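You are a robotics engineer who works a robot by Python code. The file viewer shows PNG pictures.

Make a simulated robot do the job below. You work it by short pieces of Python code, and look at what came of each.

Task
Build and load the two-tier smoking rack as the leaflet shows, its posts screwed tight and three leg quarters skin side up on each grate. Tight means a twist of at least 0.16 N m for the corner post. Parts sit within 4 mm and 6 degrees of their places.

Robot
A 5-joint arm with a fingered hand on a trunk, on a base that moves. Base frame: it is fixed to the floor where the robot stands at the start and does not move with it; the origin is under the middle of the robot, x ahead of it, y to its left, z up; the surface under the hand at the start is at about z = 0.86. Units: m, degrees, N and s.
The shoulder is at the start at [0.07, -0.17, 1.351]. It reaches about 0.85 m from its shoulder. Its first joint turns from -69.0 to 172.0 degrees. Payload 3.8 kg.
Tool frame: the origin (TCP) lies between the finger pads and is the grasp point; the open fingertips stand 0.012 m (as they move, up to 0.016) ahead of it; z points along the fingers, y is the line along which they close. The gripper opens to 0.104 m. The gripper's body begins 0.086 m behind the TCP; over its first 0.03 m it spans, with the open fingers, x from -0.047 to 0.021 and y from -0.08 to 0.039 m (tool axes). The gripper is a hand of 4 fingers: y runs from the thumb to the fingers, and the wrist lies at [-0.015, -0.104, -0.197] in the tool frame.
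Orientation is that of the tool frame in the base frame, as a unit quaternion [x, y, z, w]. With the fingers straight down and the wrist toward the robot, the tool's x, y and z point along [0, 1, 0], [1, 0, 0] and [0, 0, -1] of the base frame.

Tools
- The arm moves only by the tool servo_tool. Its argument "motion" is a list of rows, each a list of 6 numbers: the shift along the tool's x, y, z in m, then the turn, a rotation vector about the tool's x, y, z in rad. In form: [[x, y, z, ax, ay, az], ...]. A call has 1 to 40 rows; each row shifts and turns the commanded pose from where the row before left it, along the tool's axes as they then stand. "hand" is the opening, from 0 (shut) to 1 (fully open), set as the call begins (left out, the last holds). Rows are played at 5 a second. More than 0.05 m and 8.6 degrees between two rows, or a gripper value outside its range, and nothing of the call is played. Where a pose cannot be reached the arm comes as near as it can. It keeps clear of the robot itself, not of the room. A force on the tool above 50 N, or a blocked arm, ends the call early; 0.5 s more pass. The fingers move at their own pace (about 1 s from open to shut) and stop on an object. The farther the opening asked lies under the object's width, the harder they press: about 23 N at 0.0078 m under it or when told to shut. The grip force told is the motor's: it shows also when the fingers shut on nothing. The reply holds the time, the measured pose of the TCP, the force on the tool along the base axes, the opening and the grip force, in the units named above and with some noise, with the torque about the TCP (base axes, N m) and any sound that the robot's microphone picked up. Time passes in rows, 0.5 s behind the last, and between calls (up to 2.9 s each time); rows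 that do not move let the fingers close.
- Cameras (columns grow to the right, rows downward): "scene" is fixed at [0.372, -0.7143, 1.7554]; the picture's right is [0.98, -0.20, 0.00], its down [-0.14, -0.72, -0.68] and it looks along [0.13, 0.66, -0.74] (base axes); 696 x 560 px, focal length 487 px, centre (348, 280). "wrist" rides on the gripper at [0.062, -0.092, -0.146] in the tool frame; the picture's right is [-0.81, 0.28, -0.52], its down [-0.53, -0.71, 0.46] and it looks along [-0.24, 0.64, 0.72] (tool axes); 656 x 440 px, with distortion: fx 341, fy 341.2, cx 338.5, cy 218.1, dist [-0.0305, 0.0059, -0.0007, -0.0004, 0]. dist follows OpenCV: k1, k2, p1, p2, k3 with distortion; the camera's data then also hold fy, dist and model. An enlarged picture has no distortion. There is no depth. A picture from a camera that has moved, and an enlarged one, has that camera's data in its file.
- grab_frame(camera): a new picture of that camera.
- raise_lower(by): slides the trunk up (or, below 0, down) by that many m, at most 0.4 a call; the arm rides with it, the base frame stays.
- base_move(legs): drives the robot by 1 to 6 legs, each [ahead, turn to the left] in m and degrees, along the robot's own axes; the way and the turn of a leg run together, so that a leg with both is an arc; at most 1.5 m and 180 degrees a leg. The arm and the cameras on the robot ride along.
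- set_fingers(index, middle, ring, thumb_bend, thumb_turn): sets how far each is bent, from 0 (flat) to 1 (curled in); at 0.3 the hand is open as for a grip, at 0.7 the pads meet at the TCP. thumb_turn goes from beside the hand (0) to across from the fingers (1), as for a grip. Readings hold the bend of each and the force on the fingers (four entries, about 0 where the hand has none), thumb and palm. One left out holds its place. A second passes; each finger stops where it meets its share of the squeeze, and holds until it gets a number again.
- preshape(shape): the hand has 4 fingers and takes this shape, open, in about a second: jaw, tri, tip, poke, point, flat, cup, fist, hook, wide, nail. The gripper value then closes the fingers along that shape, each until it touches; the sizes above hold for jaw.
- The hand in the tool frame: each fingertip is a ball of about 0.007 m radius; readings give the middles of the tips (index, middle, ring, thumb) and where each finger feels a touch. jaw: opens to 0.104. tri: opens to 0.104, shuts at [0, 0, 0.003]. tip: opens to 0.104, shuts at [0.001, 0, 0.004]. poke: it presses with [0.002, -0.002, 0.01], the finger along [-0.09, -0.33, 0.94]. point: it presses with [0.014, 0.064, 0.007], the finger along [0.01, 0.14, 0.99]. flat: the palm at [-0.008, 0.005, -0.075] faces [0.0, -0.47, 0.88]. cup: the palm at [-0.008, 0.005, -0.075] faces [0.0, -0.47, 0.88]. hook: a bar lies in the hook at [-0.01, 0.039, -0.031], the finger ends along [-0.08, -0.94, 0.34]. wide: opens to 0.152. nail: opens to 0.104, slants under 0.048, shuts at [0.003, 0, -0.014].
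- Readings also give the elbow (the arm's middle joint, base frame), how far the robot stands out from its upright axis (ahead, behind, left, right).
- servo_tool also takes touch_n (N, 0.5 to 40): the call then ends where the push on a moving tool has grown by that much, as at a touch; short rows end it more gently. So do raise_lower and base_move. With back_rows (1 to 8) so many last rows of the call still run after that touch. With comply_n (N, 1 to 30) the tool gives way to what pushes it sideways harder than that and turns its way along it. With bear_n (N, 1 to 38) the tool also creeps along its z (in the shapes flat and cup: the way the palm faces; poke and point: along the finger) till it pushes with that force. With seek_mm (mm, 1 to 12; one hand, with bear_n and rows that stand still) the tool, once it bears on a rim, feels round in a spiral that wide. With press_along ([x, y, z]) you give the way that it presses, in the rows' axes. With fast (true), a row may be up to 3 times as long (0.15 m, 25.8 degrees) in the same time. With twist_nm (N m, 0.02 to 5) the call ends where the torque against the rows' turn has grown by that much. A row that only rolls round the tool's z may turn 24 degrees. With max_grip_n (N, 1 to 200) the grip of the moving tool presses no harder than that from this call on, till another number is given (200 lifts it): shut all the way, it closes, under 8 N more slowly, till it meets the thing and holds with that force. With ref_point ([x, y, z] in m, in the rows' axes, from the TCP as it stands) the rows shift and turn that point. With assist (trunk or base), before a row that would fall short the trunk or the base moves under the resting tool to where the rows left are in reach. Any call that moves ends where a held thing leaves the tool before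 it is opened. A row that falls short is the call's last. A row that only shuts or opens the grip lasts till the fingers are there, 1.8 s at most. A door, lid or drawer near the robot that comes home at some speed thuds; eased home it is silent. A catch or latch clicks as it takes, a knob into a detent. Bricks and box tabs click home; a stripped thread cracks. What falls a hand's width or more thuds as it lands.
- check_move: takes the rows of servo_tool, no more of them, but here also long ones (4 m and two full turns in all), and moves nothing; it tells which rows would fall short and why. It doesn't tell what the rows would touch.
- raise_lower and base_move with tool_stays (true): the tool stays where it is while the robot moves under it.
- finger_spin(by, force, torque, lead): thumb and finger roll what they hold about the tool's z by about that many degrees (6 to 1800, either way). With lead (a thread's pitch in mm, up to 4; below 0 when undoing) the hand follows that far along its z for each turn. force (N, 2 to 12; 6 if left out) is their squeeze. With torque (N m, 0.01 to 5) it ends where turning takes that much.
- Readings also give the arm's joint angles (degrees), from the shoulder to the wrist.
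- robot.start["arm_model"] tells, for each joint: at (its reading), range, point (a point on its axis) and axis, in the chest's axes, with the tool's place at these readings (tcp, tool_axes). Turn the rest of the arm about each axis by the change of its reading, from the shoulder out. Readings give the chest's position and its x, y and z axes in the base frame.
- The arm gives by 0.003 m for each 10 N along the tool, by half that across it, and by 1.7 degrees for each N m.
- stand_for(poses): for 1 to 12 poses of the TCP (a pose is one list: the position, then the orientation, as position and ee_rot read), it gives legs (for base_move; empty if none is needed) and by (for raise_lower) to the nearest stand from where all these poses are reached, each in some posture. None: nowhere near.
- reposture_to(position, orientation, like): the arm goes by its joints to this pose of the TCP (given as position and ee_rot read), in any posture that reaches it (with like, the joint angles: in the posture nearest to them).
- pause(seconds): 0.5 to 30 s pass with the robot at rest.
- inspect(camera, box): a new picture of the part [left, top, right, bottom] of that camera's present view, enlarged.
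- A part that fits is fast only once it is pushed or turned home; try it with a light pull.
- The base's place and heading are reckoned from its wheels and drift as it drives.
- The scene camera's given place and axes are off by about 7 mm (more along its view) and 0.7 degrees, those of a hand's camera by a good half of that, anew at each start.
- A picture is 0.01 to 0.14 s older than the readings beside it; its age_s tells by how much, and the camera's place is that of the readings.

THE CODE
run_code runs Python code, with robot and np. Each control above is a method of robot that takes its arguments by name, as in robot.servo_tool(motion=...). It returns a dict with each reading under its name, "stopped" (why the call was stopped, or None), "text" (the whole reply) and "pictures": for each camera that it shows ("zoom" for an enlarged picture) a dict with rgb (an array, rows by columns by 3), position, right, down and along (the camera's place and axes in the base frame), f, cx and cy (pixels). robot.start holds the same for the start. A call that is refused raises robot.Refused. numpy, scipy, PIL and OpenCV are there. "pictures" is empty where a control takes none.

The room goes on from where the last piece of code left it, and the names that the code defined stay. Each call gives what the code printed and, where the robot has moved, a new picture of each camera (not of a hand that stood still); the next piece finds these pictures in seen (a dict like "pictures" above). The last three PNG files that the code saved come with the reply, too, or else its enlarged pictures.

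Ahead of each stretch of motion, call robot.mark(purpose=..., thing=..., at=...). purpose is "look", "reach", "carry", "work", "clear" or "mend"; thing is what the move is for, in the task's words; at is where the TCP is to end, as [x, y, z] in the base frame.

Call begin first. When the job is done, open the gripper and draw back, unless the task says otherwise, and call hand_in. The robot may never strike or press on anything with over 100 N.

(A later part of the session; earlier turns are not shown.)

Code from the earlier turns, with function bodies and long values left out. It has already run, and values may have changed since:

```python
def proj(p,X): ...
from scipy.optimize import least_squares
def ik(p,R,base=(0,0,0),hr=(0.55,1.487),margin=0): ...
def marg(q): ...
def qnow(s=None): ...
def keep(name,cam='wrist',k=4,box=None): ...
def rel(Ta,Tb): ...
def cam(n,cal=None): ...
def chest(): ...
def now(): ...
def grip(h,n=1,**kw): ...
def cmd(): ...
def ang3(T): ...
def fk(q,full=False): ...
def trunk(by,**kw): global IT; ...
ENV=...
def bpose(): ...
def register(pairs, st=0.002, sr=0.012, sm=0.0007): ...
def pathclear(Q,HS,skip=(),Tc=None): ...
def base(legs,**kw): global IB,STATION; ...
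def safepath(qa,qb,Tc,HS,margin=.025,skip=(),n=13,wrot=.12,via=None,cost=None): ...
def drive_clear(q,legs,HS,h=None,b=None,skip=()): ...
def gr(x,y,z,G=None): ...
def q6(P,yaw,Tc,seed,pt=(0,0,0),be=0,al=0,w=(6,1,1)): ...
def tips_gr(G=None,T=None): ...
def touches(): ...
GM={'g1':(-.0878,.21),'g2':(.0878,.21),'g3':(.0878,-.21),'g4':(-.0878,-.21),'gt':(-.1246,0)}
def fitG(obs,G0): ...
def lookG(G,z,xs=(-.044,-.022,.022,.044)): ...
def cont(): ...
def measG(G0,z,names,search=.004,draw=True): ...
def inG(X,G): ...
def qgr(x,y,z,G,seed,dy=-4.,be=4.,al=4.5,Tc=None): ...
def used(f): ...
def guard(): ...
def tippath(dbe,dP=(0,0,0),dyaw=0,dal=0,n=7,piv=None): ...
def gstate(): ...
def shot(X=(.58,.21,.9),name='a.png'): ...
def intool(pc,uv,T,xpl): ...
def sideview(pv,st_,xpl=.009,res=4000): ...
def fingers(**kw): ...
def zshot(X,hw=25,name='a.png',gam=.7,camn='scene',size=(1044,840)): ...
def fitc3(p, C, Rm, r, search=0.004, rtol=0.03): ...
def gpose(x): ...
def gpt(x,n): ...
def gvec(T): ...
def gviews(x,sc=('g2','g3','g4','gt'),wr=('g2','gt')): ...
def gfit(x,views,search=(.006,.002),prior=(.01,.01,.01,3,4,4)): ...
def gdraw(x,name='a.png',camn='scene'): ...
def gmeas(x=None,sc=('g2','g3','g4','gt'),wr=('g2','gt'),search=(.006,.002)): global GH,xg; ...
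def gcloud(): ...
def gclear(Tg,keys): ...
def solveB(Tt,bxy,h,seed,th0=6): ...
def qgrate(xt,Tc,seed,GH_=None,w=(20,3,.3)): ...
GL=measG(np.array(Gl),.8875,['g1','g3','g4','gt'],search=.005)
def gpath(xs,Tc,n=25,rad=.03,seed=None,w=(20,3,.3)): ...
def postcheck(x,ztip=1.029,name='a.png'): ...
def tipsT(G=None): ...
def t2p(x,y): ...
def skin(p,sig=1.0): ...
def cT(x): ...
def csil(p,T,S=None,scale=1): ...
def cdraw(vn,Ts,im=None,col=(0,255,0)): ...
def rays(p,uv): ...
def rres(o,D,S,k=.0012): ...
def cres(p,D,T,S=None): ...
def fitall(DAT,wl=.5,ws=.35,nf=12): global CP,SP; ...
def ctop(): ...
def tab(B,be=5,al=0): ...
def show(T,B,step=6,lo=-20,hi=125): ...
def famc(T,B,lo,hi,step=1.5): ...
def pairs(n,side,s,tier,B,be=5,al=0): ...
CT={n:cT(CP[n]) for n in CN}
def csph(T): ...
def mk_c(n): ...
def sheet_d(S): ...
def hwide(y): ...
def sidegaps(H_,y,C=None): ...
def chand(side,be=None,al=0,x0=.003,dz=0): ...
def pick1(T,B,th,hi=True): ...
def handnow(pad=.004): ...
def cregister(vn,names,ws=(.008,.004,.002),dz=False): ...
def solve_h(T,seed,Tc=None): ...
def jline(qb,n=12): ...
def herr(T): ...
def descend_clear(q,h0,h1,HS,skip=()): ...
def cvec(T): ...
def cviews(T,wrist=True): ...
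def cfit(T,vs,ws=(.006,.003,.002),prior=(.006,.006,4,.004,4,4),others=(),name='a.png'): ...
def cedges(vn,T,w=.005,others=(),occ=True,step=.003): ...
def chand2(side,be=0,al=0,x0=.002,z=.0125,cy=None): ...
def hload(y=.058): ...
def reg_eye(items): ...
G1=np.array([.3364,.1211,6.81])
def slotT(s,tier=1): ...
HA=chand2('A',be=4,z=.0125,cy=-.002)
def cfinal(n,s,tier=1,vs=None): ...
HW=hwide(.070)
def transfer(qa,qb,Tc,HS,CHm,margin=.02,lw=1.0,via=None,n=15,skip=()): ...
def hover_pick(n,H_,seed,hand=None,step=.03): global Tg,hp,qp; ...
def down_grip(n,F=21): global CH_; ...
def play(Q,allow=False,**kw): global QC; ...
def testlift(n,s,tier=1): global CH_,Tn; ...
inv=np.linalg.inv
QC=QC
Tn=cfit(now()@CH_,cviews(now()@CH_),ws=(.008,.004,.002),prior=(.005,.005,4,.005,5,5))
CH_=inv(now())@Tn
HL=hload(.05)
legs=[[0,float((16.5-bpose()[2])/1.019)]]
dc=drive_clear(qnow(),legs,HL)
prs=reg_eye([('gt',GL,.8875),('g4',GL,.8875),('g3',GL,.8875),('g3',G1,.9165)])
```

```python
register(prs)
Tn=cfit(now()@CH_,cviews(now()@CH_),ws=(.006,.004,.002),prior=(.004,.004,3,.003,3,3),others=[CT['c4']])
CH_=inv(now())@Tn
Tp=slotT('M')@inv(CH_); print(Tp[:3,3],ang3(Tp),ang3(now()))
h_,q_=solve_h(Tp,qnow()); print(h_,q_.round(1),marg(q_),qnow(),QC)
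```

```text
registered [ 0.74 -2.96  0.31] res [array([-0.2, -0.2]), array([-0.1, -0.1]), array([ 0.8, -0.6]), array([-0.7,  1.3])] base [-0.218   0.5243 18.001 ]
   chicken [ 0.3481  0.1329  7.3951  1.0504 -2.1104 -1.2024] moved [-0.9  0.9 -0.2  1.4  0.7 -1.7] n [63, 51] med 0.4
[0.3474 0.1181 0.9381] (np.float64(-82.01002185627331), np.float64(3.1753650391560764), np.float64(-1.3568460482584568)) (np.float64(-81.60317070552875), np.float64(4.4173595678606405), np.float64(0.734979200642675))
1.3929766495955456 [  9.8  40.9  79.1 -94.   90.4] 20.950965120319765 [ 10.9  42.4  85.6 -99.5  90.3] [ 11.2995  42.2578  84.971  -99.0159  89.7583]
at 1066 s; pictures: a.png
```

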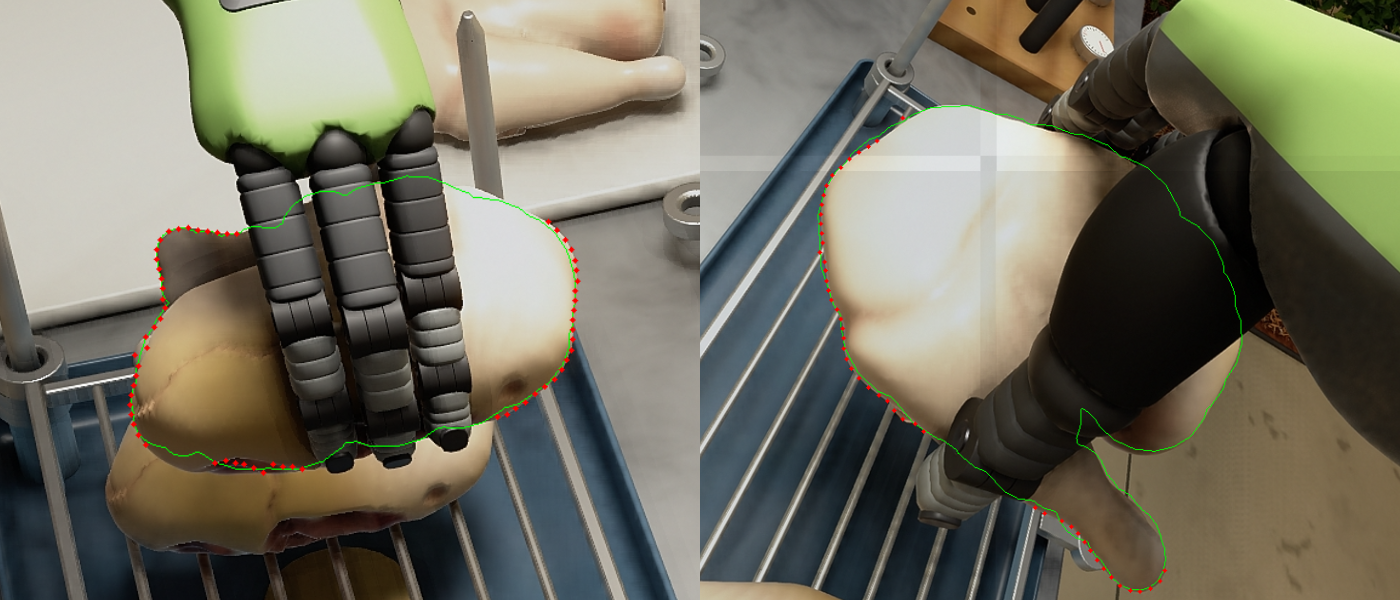

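```python
guard()
HL=hload(.05)
print(descend_clear(q_,chest()[2,3],h_+.002,HL,('rack1','tray','table')))
Q=jline(q_,10); print(pathclear(Q,HL))
r=play(Q,step=.02,ang=4,hold=1,free=False); gstate()
T_=now()@CH_; d=cvec(T_)-cvec(slotT('M')); print(d.round(4))
assert abs(d[0])<.005 and abs(d[1])<.004
r=trunk(-(d[3]-.022)); gstate()
Tn=cfit(now()@CH_,cviews(now()@CH_),ws=(.005,.003,.002),prior=(.003,.003,3,.002,3,3),others=[CT['c4']])
print((cvec(Tn)-cvec(slotT('M'))).round(4))
```

```text
(0.0142, 'c4')
(0.0626, 'c4')
t 1067.9 stop None p [0.3573, 0.1121, 1.0288] yaw -82.9 zax [-0.016 -0.061 -0.998] F [0.5, 0.3, -4.3] Tq [0.0, -0.03, -0.03] w 0.0973 g 20.9 q [9.1, 41.0, 0.0, 80.0, 0.0, -94.5, 91.1] chest [-0.1986, 0.5241, 1.4844]
   rows 5 now [0.3448 0.1193 1.0302] err [ 2.5  1.5  0.   3.7 -2.1 -3.6] ['touch: [[0.0051, 0.0488, -0.0107], [-0.011, 0.0507, 0.0013], [-0.0273, 0.0503, 0.0036], [0.0002, -0.0498, -0.0062]]']
   ff [10.5, 9.1, 2.7, 0.1, 21.9, 0.1] bend [0.31, 0.33, 0.33, 0.34, 0.98] cont [[-0.3, -7.9, -13.6], [-0.5, -3.2, -3.7], [0.8, -5.4, 2.7], [0.4, 5.5, -9.5]] F [0.09, -0.2, -4.24] Tq [0.0, -0.03, -0.03] ang [-82.2   3.4  -1.2]
[-0.0026  0.0011 -0.1946  0.0921 -0.1343 -0.2114]
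t 1069.2 stop None p [0.3584, 0.1116, 0.9603] yaw -82.9 zax [-0.014 -0.063 -0.998] F [0.4, -0.3, -4.1] Tq [-0.01, -0.04, 0.0] w 0.0973 g 20.6 q [9.1, 41.1, 0.0, 79.9, 0.0, -94.5, 91.0] chest [-0.1993, 0.5253, 1.4154]
   trunk ['touch: [[0.0053, 0.0465, -0.0111], [-0.0114, 0.0511, 0.002], [-0.0276, 0.0515, 0.0027], [0.0019, -0.0497, -0.0063]]']
   ff [10.4, 9.0, 2.6, 0.0, 21.5, 0.0] bend [0.31, 0.33, 0.33, 0.34, 0.97] cont [[-0.1, -10.2, -14.0], [-0.9, -2.8, -3.0], [0.5, -4.2, 1.8], [2.1, 5.6, -9.6]] F [0.09, -0.2, -4.24] Tq [-0.01, -0.04, 0.0] ang [-82.2   3.5  -1.3]
   chicken [ 0.334   0.1227  6.4227  0.9398 -0.657   2.0791] moved [ 0.8  0.6 -0.2 -0.4 -0.6  2.4] n [68, 59] med 0.57
[-0.0024  0.0011 -0.4049  0.0225 -0.657   2.0791]
at 1069 s; pictures: scene, wrist, a.png
```

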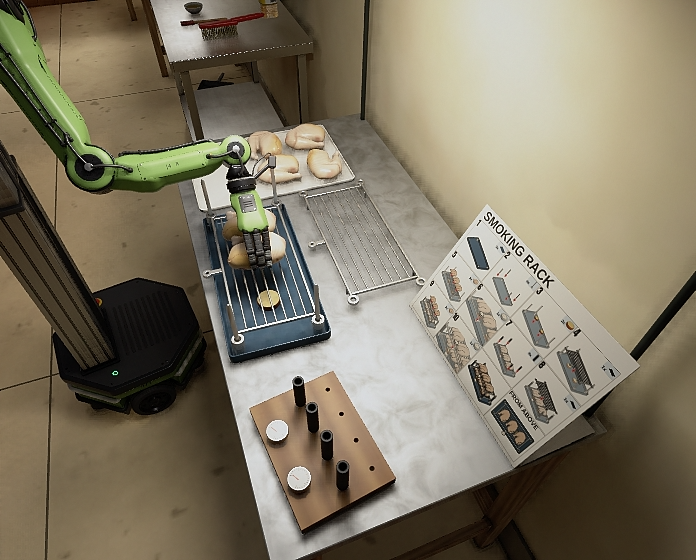

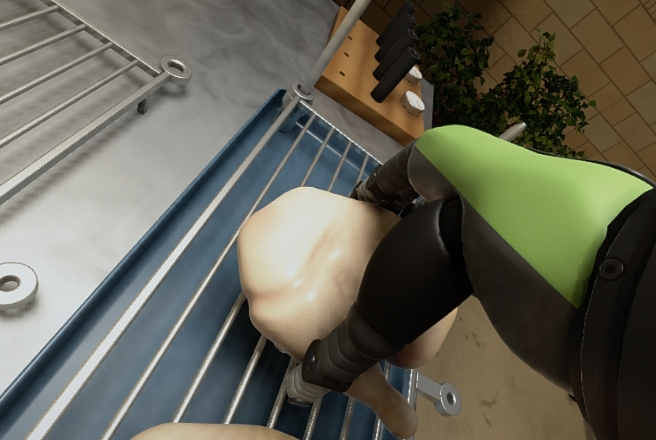

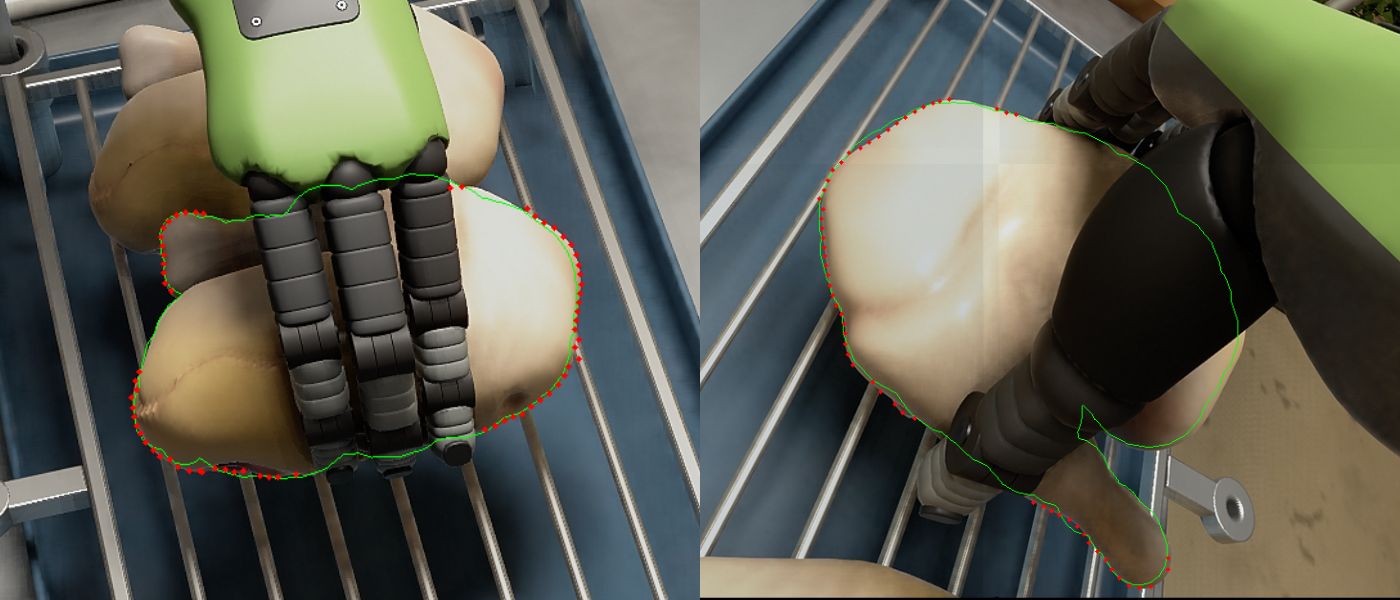

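```python
prs=reg_eye([('gt',G1,.9165),('g3',G1,.9165),('g4',GL,.8875)])
```

```text
gt [-1.5  1.4  0. ]
   g3 [-2.3  2.9  0. ]
   g4 [-2.1  0.7  0. ]
at 1069 s; pictures: t.png
```

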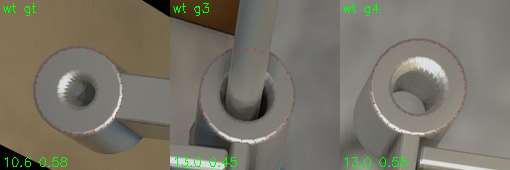

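```python
register(prs)
Tn=cfit(now()@CH_,cviews(now()@CH_),ws=(.005,.003,.002),prior=(.003,.003,3,.002,3,3),others=[CT['c4']])
print((cvec(Tn)-cvec(slotT('M'))).round(4))
```

```text
registered [ 1.57 -1.98  0.04] res [array([ 0.3, -0.3]), array([-0.4,  1.4]), array([-0.2, -0.8])] base [-0.2165  0.5232 18.0481]
   chicken [ 0.3347  0.1215  6.8684  0.9408 -0.6089  1.4017] moved [-0.3  1.1  0.2  0.6 -0.6  1.7] n [70, 62] med 0.41
[-0.0017 -0.      0.0408  0.0235 -0.6089  1.4017]
at 1069 s; pictures: a.png
```

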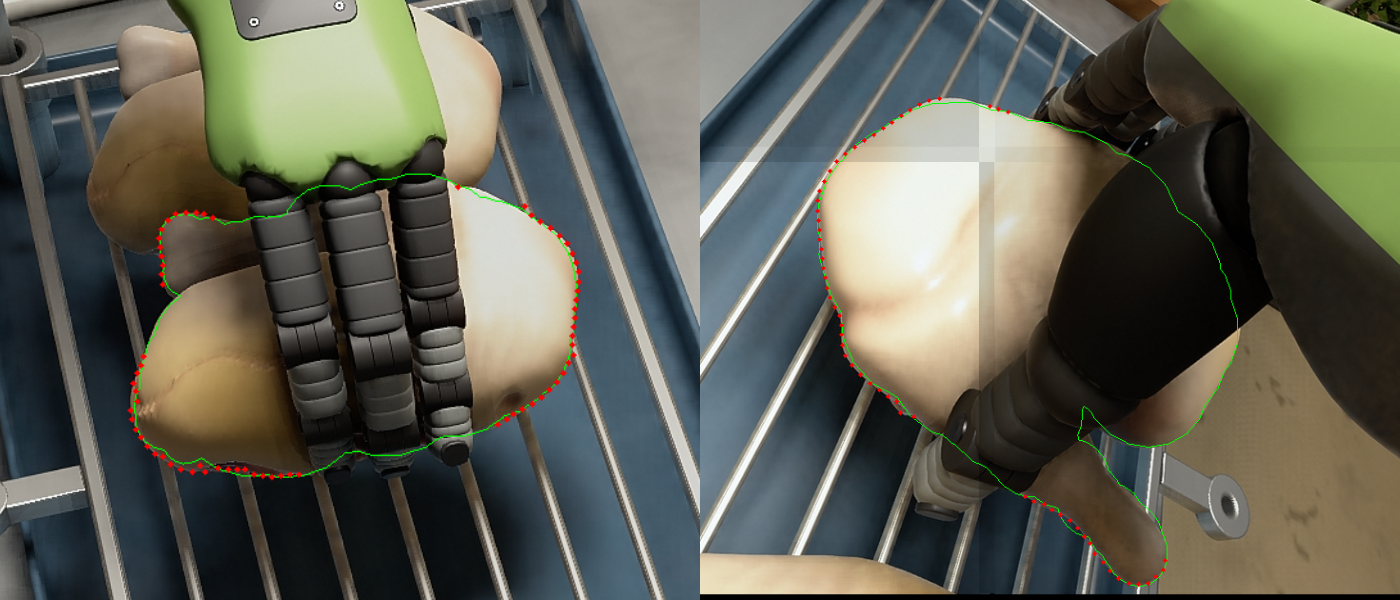

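```python
guard()
def nudge(dx,dy,dyaw=0,piv=None,dz=0,**kw):
    # small correction of the commanded pose; the height is left to the trunk
    T=cmd().copy(); piv=now()[:3,3] if piv is None else piv
    Rz=cT([0,0,dyaw,0,0,0]); Rz[:3,3]=piv-Rz[:3,:3]@piv+[dx,dy,dz]; T=Rz@T; Tc=chest()
    q=least_squares(lambda q:rel(Tc@fk(q),T)*[1e3,1e3,300,100,100,100],QC).x
    return play(jline(q,4),step=.01,ang=3,hold=1,free=False,**kw)
CH_=inv(now())@Tn
r=nudge(.0020,0)
d=cvec(now()@CH_)-cvec(slotT('M')); print(d.round(4))
r=trunk(-(d[3]+.004),touch_n=3); gstate()
print((cvec(now()@CH_)-cvec(slotT('M'))).round(4))
Tn=cfit(now()@CH_,cviews(now()@CH_),ws=(.005,.003,.002),prior=(.003,.003,3,.002,3,3),others=[CT['c4']])
print((cvec(Tn)-cvec(slotT('M'))).round(4))
```

```text
t 1070.0 stop None p [0.3595, 0.1116, 0.9599] yaw -83.0 zax [-0.017 -0.057 -0.998] F [1.0, -0.5, -5.2] Tq [0.01, -0.04, 0.03] w 0.0973 g 20.9 q [9.6, 40.9, 0.0, 79.3, 0.0, -94.2, 90.8] chest [-0.1993, 0.5252, 1.4153]
   rows 3 now [0.3482 0.118  0.9603] err [ 2.8  1.  -0.5  2.7 -1.2 -4.4] ['touch: [[0.0057, 0.0471, -0.0107], [-0.0112, 0.05, 0.0025], [-0.0271, 0.0498, 0.0033], [0.0012, -0.049, -0.0062]]']
[ 0.0005  0.0011  0.0281  0.0228 -0.7031  1.6816]
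t 1072.3 stop the force on the tool changed by as much as was asked; the commanded pose is now the measured one p [0.359, 0.1113, 0.9345] yaw -82.9 zax [-0.016 -0.061 -0.998] F [-0.6, 0.2, -3.2] Tq [-0.04, -0.01, 0.02] w 0.0968 g 21.2 q [9.6, 41.1, 0.0, 79.5, 0.0, -94.4, 90.8] chest [-0.2, 0.524, 1.3892]
   trunk ['touch: [[0.0049, 0.0466, -0.0112], [-0.012, 0.05, 0.0031], [-0.0269, 0.0513, 0.0033], [0.0003, -0.0505, -0.0059]]', 'stopped: the force on the tool changed by as much as was asked; the commanded pose is now the measured one']
   ff [13.3, 7.9, 2.6, 0.0, 21.8, 0.0] bend [0.31, 0.34, 0.33, 0.34, 0.97] cont [[-0.1, -10.3, -14.3], [-0.2, -2.3, -2.4], [1.0, -3.7, 2.3], [0.1, 6.7, -7.5]] F [0.09, -0.2, -4.24] Tq [-0.04, -0.01, 0.02] ang [-82.2   3.4  -1.2]
[ 0.0006 -0.0003 -0.0029 -0.0014 -0.7406  1.492 ]
   chicken [ 0.3359  0.122   6.3605  0.9166 -1.0303  2.4873] moved [-1.1  0.7 -0.5  0.7 -0.3  1. ] n [61, 58] med 0.39
[-0.0005  0.0004 -0.4671 -0.0007 -1.0303  2.4873]
at 1072 s; pictures: scene, wrist, a.png
```

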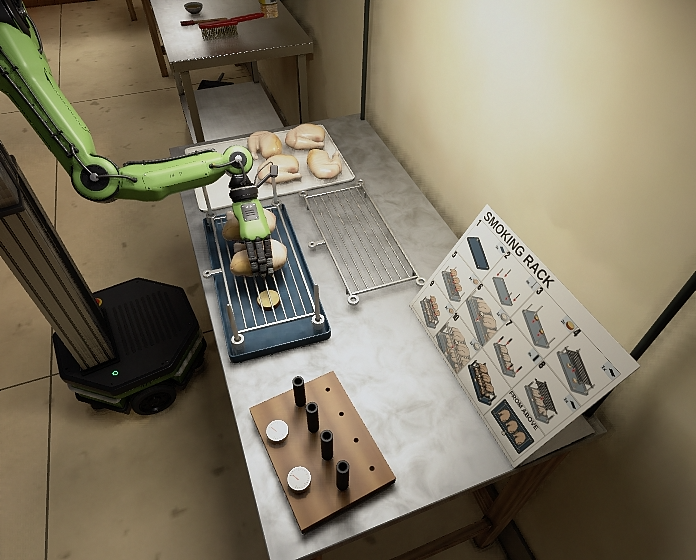

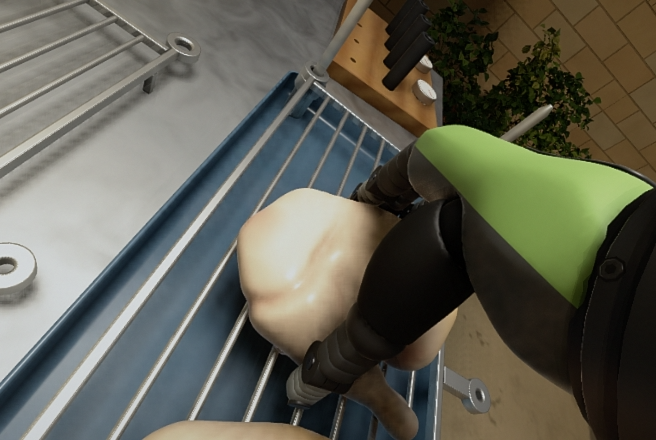

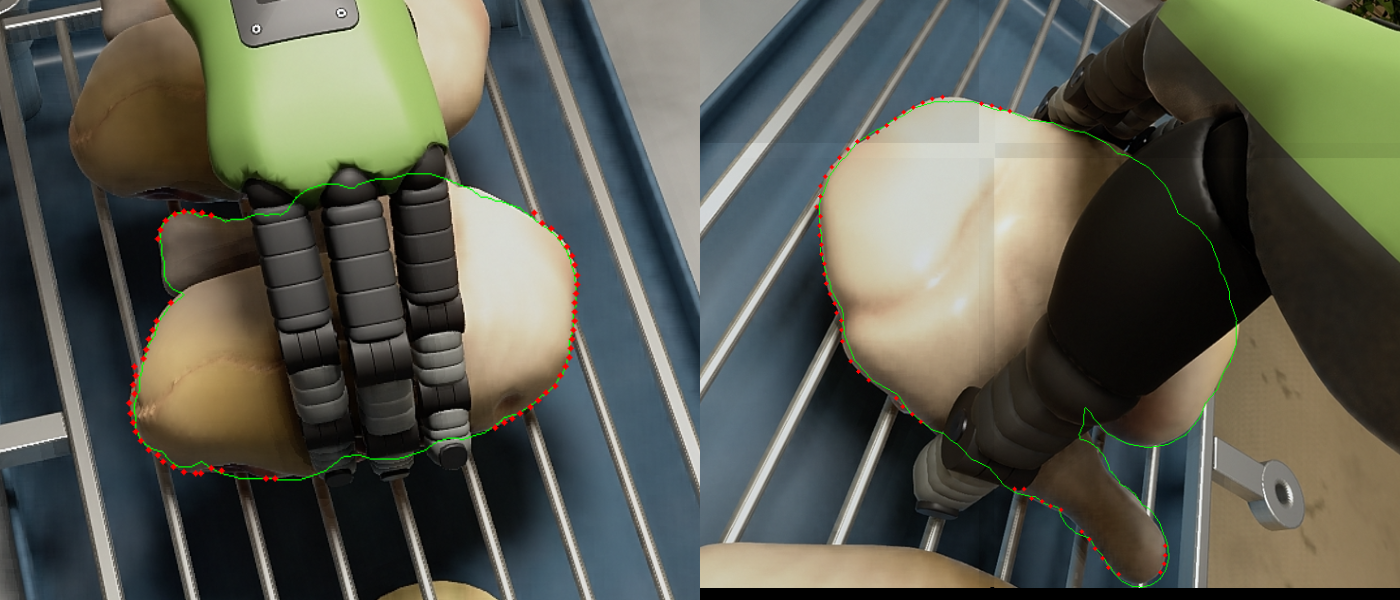

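```python
guard()
QC=qnow().copy()
r=trunk(-.002); gstate()
CT['c1']=Tn
robot.mark(purpose='clear',thing='leg quarter',at=(now()[:3,3]+[0,0,.1]).tolist())
r=grip(.71,n=2); gstate()
cfinal('c1','M',1,cviews(CT['c1']))
```

```text
t 1072.8 stop None p [0.3595, 0.1116, 0.936] yaw -83.0 zax [-0.012 -0.063 -0.998] F [0.4, 0.3, -0.5] Tq [-0.15, 0.0, -0.01] w 0.0966 g 21.3 q [9.5, 41.0, 0.0, 79.5, 0.0, -94.3, 90.9] chest [-0.1999, 0.5248, 1.39]
   trunk ['touch: [[0.0046, 0.0472, -0.011], [-0.0123, 0.0499, 0.0018], [-0.0273, 0.0499, 0.0027], [-0.0002, -0.0502, -0.0059]]']
   ff [13.5, 7.6, 2.6, 0.0, 21.7, 0.0] bend [0.31, 0.34, 0.33, 0.34, 0.97] cont [[-0.4, -9.7, -14.1], [-0.5, -2.4, -3.7], [0.6, -5.1, 1.7], [-0.4, 7.0, -7.5]] F [0.09, -0.2, -4.24] Tq [-0.15, 0.0, -0.01] ang [-82.2   3.3  -1.2]
t 1075.6 stop None p [0.3592, 0.1125, 0.9332] yaw -82.9 zax [-0.014 -0.059 -0.998] F [-0.9, 0.1, 0.0] Tq [0.01, 0.02, 0.0] w 0.1077 g 0.0 q [9.5, 40.9, 0.0, 79.2, 0.0, -94.1, 90.8] chest [-0.1999, 0.5248, 1.3899]
    [0.1, 0.1, 0.0, 0.0, 0.1, 0.0] [[0.0059, 0.0614, 0.0024], [-0.0108, 0.0613, 0.0024], [-0.0275, 0.0606, -0.0011], [-0.0001, -0.0616, 0.0008]] ['mean force: [0.21, 0.07, 0.78]']
   ff [0.1, 0.1, 0.0, 0.0, 0.1, 0.0] bend [0.29, 0.29, 0.29, 0.36, 0.97] cont None F [0.21, 0.07, 0.78] Tq [0.01, 0.02, 0.0] ang [-82.2   3.2  -1.3]
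   chicken [ 0.3354  0.1227  6.6612  0.9164 -0.4662  0.7867] moved [-0.5  0.7  0.3 -0.3  0.6 -1.7] n [57, 51] med 0.72
   error mm [-1.   1.1] deg -0.2
at 1076 s; pictures: scene, wrist, c.png
```

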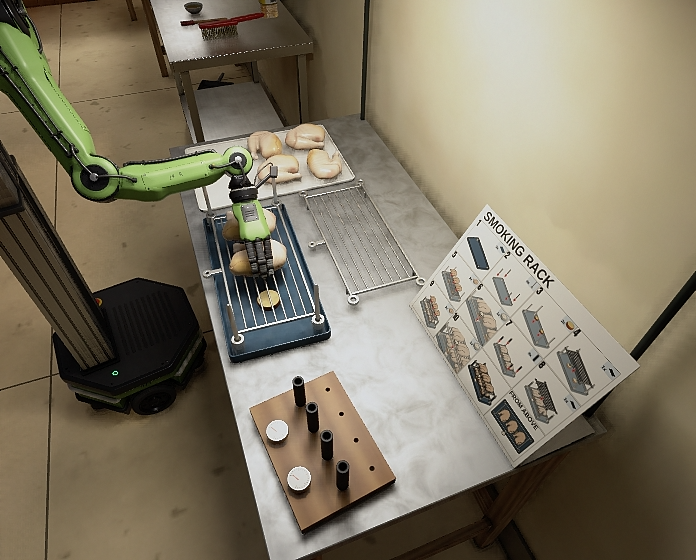

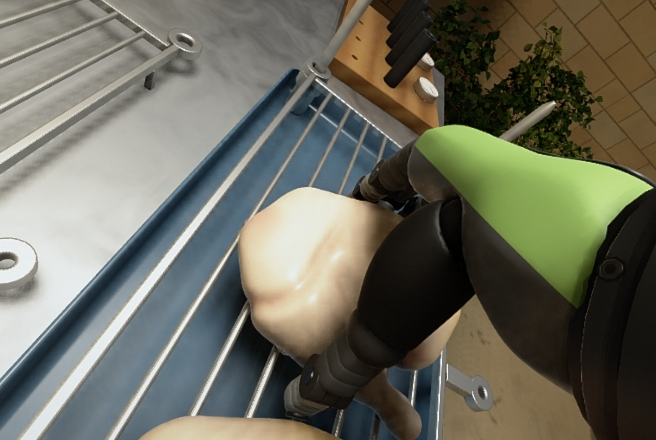

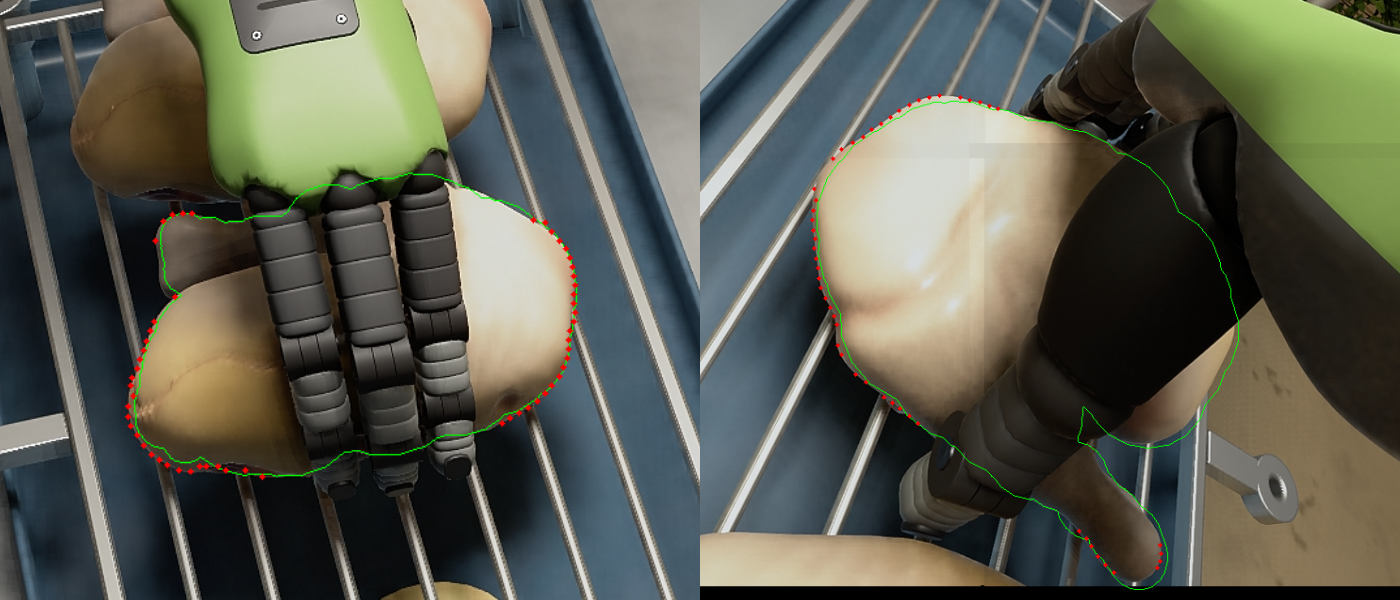

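```python
guard()
ENV['c1']=mk_c('c1')
B=np.array(bpose()[:2])
Tg=CT['c5']@HA; print(Tg[:3,3],ang3(Tg))
for th in range(36,62,3):
    try: h,q=pick1(Tg,B,th); print('pick',th,round(h,3),np.round(q),round(marg(q)))
    except Exception as e: pass
Tp=slotT('R')@HA
for th in range(0,22,2):
    try: h,q=pick1(Tp,B,th); print('place',th,round(h,3),np.round(q),round(marg(q)))
    except Exception as e: pass
print(descend_clear(qnow(),chest()[2,3],1.48,hwide(.0615),('rack1','tray')))
```

```text
[0.4155 0.527  0.8805] (np.float64(104.75619454874223), np.float64(4.0), np.float64(0.0))
pick 39 1.065 [-38. 126.  80.  57.  77.] 21
pick 42 1.133 [-44. 120.  80.  52.  72.] 22
pick 45 1.176 [-48. 115.  79.  50.  68.] 18
pick 48 1.208 [-51. 110.  77.  49.  65.] 15
pick 51 1.234 [-53. 106.  75.  48.  63.] 13
pick 54 1.256 [-54. 101.  73.  48.  60.] 12
pick 57 1.275 [-56.  97.  71.  48.  58.] 10
pick 60 1.292 [-57.  93.  68.  49.  57.] 9
place 10 1.307 [ 25.  44.  69. -89.  75.] 26
place 12 1.357 [ 22.  44.  62. -82.  79.] 33
place 14 1.393 [ 20.  44.  56. -76.  82.] 39
place 16 1.421 [ 19.  44.  50. -70.  84.] 45
place 18 1.444 [ 19.  44.  44. -65.  86.] 42
place 20 1.463 [ 19.  44.  37. -60.  87.] 35
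(-0.0017, 'c1')
at 1076 s; pictures: none, as the robot has not moved
```

```python
def sidegaps(y,names,dy=0,zs=np.arange(0,.06,.005)):
    H=hwide(y); out={}
    for lab,idx in(('thumb',slice(0,7)),('fing',slice(7,25))):
        for n in names:
            g=[]
            for z in zs:
                T=now().copy(); T[2,3]+=z; T[:3,3]+=T[:3,1]*dy; S=np.c_[H[idx,:3]@T[:3,:3].T+T[:3,3],H[idx,3]]; g.append(ENV[n](S).min())
            if min(g)<.02: print(y,lab,n,(np.array(g)*1e3).round(1))
for y in(.0615,.064,.066): sidegaps(y,['c1','c4'])
```

```text
0.0615 thumb c1 [-1.7 -0.3  0.9  2.7  4.6  6.7  9.5 12.7 16.4 20.3 24.4 28.7]
0.0615 thumb c4 [ 5.4  4.2  3.7  3.9  4.7  6.2  8.3 10.8 13.7 17.  20.5 24.2]
0.0615 fing c1 [ 4.5  4.9  5.2  6.1  7.7  9.8 12.4 15.4 18.5 21.7 25.2 28.9]
0.064 thumb c1 [ 0.2  1.7  3.2  5.1  7.3  9.5 12.2 15.4 19.  22.9 26.9 31.2]
0.064 thumb c4 [ 2.5  1.5  1.1  1.5  2.6  4.4  6.7  9.5 12.7 16.1 19.9 23.8]
0.064 fing c1 [ 6.5  7.3  7.8  8.9 10.6 12.7 15.3 18.3 21.4 24.6 28.1 31.7]
0.066 thumb c1 [ 1.7  3.3  5.1  7.   9.6 11.7 14.5 17.6 21.2 25.  29.  33.1]
0.066 thumb c4 [ 0.3 -0.7 -0.9 -0.3  1.1  3.1  5.6  8.6 12.  15.6 19.5 23.5]
0.066 fing c1 [ 8.2  9.3  9.9 11.1 12.9 15.1 17.7 20.6 23.7 26.9 30.4 34. ]
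at 1076 s; pictures: none, as the robot has not moved
```

```python
for th in range(30,100,6):
    print(th,[(round(x[0],3),np.round(x[1]).tolist(),round(x[2])) for x in ik(Tg[:3,3],Tg[:3,:3],(B[0],B[1],th),hr=(1.0,1.487),margin=3)])
hp,qp=pick1(Tg,B,47)
Tc=chest().copy(); Tc[2,3]=1.46
Q=safepath(qnow().copy(),np.array(qp),Tc,HW,margin=.03)
for q in Q[::5]: T=Tc@fk(q); print(q.round(0),T[:3,3].round(3),np.round(ang3(T)))
print(drive_clear(qp,[[0,(47-bpose()[2])/1.019]],HW,h=1.46))
```

```text
30 []
36 []
42 [(np.float64(1.133), [-44.0, 120.0, 80.0, 52.0, 72.0], 22)]
48 [(np.float64(1.208), [-51.0, 110.0, 77.0, 49.0, 65.0], 15)]
54 [(np.float64(1.256), [-54.0, 101.0, 73.0, 48.0, 60.0], 12)]
60 [(np.float64(1.292), [-57.0, 93.0, 68.0, 49.0, 57.0], 9)]
66 [(np.float64(1.319), [-58.0, 85.0, 63.0, 51.0, 54.0], 8)]
72 [(np.float64(1.341), [-59.0, 78.0, 57.0, 54.0, 51.0], 7)]
78 [(np.float64(1.357), [-58.0, 71.0, 50.0, 58.0, 49.0], 8)]
84 [(np.float64(1.367), [-58.0, 64.0, 41.0, 64.0, 48.0], 8)]
90 [(np.float64(1.371), [-56.0, 58.0, 31.0, 70.0, 46.0], 10)]
96 [(np.float64(1.363), [-54.0, 53.0, 18.0, 79.0, 46.0], 12)]
   path clearance (0.0338, 'c4') margin 16
[ 10.  41.  79. -94.  91.] [0.347 0.117 1.004] [-82.   3.  -1.]
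[  0.  44.  89. -83.  87.] [0.354 0.123 1.009] [-66.   7.   2.]
[ -9.  49.  96. -70.  85.] [0.357 0.135 1.018] [-50.  12.   4.]
[-18.  56.  99. -55.  83.] [0.359 0.145 1.029] [-33.  16.   4.]
[-26.  64. 100. -38.  82.] [0.361 0.156 1.04 ] [-16.  18.   2.]
[-32.  73.  97. -22.  82.] [0.362 0.167 1.052] [ 2. 18. -0.]
[-37.  81.  94.  -5.  80.] [0.361 0.18  1.066] [18. 16. -2.]
[-41.  90.  90.  10.  78.] [0.358 0.192 1.084] [34. 13. -3.]
[-44.  97.  86.  24.  74.] [0.352 0.202 1.103] [49. 10. -3.]
[-47. 105.  81.  38.  70.] [0.345 0.212 1.124] [64.  6. -2.]
((0.1062, 'pFL'), array([-0.217,  0.523, 47.   ]))
at 1076 s; pictures: none, as the robot has not moved
```

```python
guard()
r=trunk(1.46-chest()[2,3])
robot.mark(purpose='reach',thing='leg quarter',at=Tg[:3,3].tolist())
QC=qnow().copy(); Q[0]=QC
r=play(Q,step=.02,ang=6,hold=0,free=False,hand=.835)
print(qnow(),qp)
assert np.abs(qnow()-qp).max()<4
r=base([[0,float((47-bpose()[2])/1.019)]])
cfinal('c1','M')
keep('wc','wrist',2); cregister('wc',['c5','c6','c2','c3'])
```

```text
t 1077.0 stop None p [0.36, 0.1106, 1.0031] yaw -83.0 zax [-0.016 -0.059 -0.998] F [-1.0, 0.5, 0.6] Tq [-0.02, -0.01, -0.01] w 0.1077 g 0.1 q [9.6, 40.9, 0.0, 79.2, 0.0, -94.1, 90.7] chest [-0.2, 0.5257, 1.4583]
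   trunk []
t 1083.1 stop None p [0.3511, 0.215, 1.1418] yaw 75.2 zax [ 0.021  0.07  -0.997] F [0.5, -0.1, 0.2] Tq [-0.02, 0.01, 0.02] w 0.1266 g 0.1 q [-49.8, 111.4, 0.0, 77.7, 0.0, 49.0, 65.9] chest [-0.2011, 0.5263, 1.4594]
   rows 28 now [0.3377 0.2202 1.1411] err [-0.4  0.3  0.6  2.6  1.1  1.4] []
[-49.8 111.4  77.7  49.   65.9] [-49.8551 111.5566  77.7596  48.8614  66.0927]
t 1085.1 stop None p [0.4328, 0.5073, 1.1405] yaw 103.1 zax [-0.018  0.072 -0.997] F [-0.3, -0.2, 0.0] Tq [0.03, 0.01, 0.0] w 0.1266 g 0.1 q [-49.6, 111.5, 0.0, 77.4, 0.0, 49.5, 66.2] chest [-0.2005, 0.5246, 1.4561]
   base [-0.218   0.5231 46.4204] []
   chicken [ 0.3345  0.1231  7.0103  0.9164 -0.5131  2.3421] moved [-0.9  0.5  0.3  0.  -0.   1.6] n [109] med 0.54
   error mm [-1.9  1.5] deg 0.2
   reg [-2.    3.44 -0.03  0.05] n 361 med 0.72
   reg [-0.07 -0.13  0.01  0.34] n 364 med 0.77
   reg [-0.07  0.04 -0.    0.21] n 359 med 0.72
   base [-0.2202  0.5264 46.3958]
at 1085 s; pictures: scene, wrist, c.png, a.png
```

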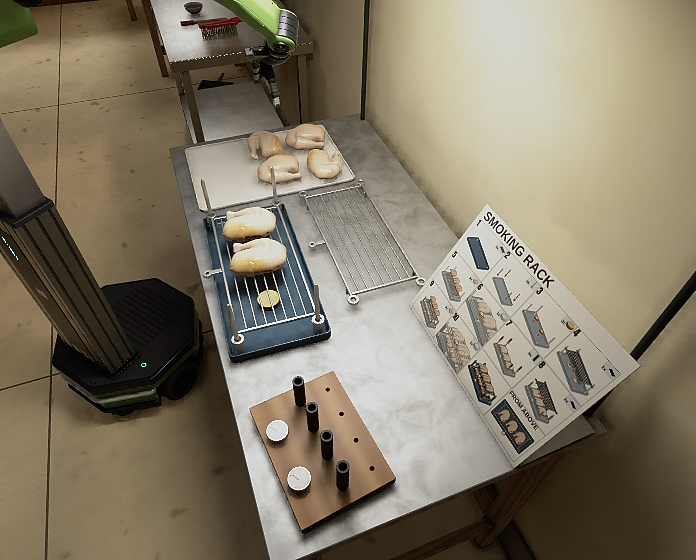

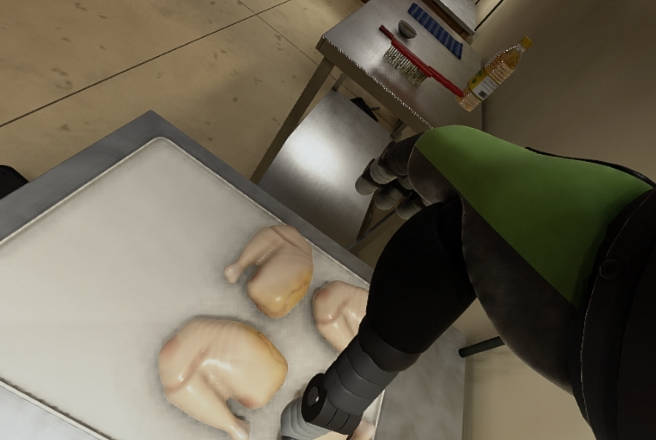

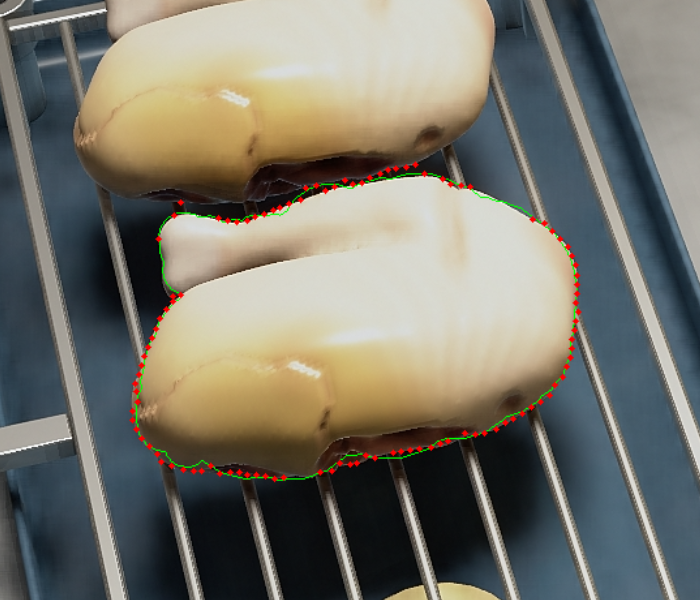

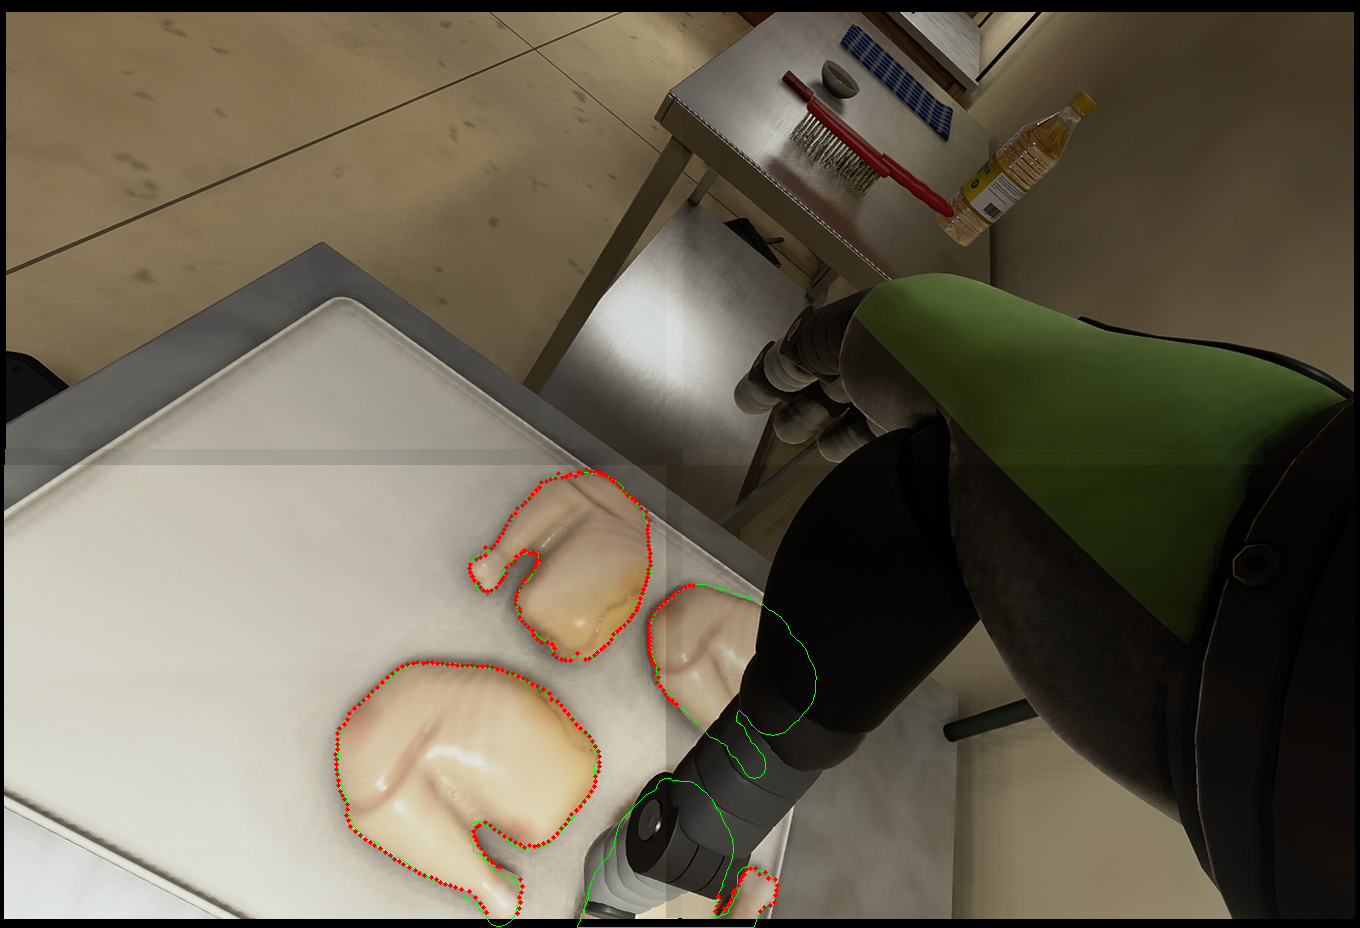

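```python
guard()
print(cvec(CT['c4']).round(4),cvec(CT['c1']).round(4))
Tg=CT['c5']@HA; hp,qp=solve_h(Tg,qnow()); print(hp,qp.round(1),qnow(),herr(Tg))
print(descend_clear(qp,chest()[2,3],hp,HW,('c5','sheet','table')))
```

```text
[ 0.3209  0.2436  6.0237  0.9173 -0.2546  0.815 ] [ 0.3345  0.1231  7.0103  0.9164 -0.5131  2.3421]
1.1903482472895766 [-49.4 112.4  77.1  50.   66.6] [-49.6 111.5  77.4  49.5  66.2] (array([ -2.1,  -3.4, 262.4]), array([-0.6,  0.3,  0.1]))
(0.0093, 'c2')
at 1085 s; pictures: none, as the robot has not moved
```

```python
guard()
r=trunk(-(now()[2,3]-Tg[2,3]-.07))
keep('wc','wrist',2); cregister('wc',['c5','c2'])
e=Tg[:3,:3].T@(now()[:3,3]-Tg[:3,3]-[0,0,now()[2,3]-Tg[2,3]]); print((e*1e3).round(1),herr(Tg))
```

```text
t 1087.8 stop None p [0.4347, 0.5083, 0.948] yaw 103.0 zax [-0.018  0.07  -0.997] F [0.1, -0.6, -0.5] Tq [-0.01, 0.02, 0.01] w 0.1266 g 0.1 q [-49.6, 111.5, 0.0, 77.4, 0.0, 49.5, 66.2] chest [-0.1999, 0.5263, 1.2642]
   trunk []
   reg [-0.52 -4.06  0.31  0.12] n 165 med 0.46
   reg [ 0.13 -0.56  0.05  0.23] n 167 med 0.43
   reg [-0.05 -0.16  0.02  0.11] n 173 med 0.51
   base [-0.2201  0.5233 46.751 ]
[ 2.5 -2.2 -0.2] (array([-1.9, -2.7, 68.9]), array([-0.2,  0.3,  0.1]))
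at 1088 s; pictures: scene, wrist, a.png
```

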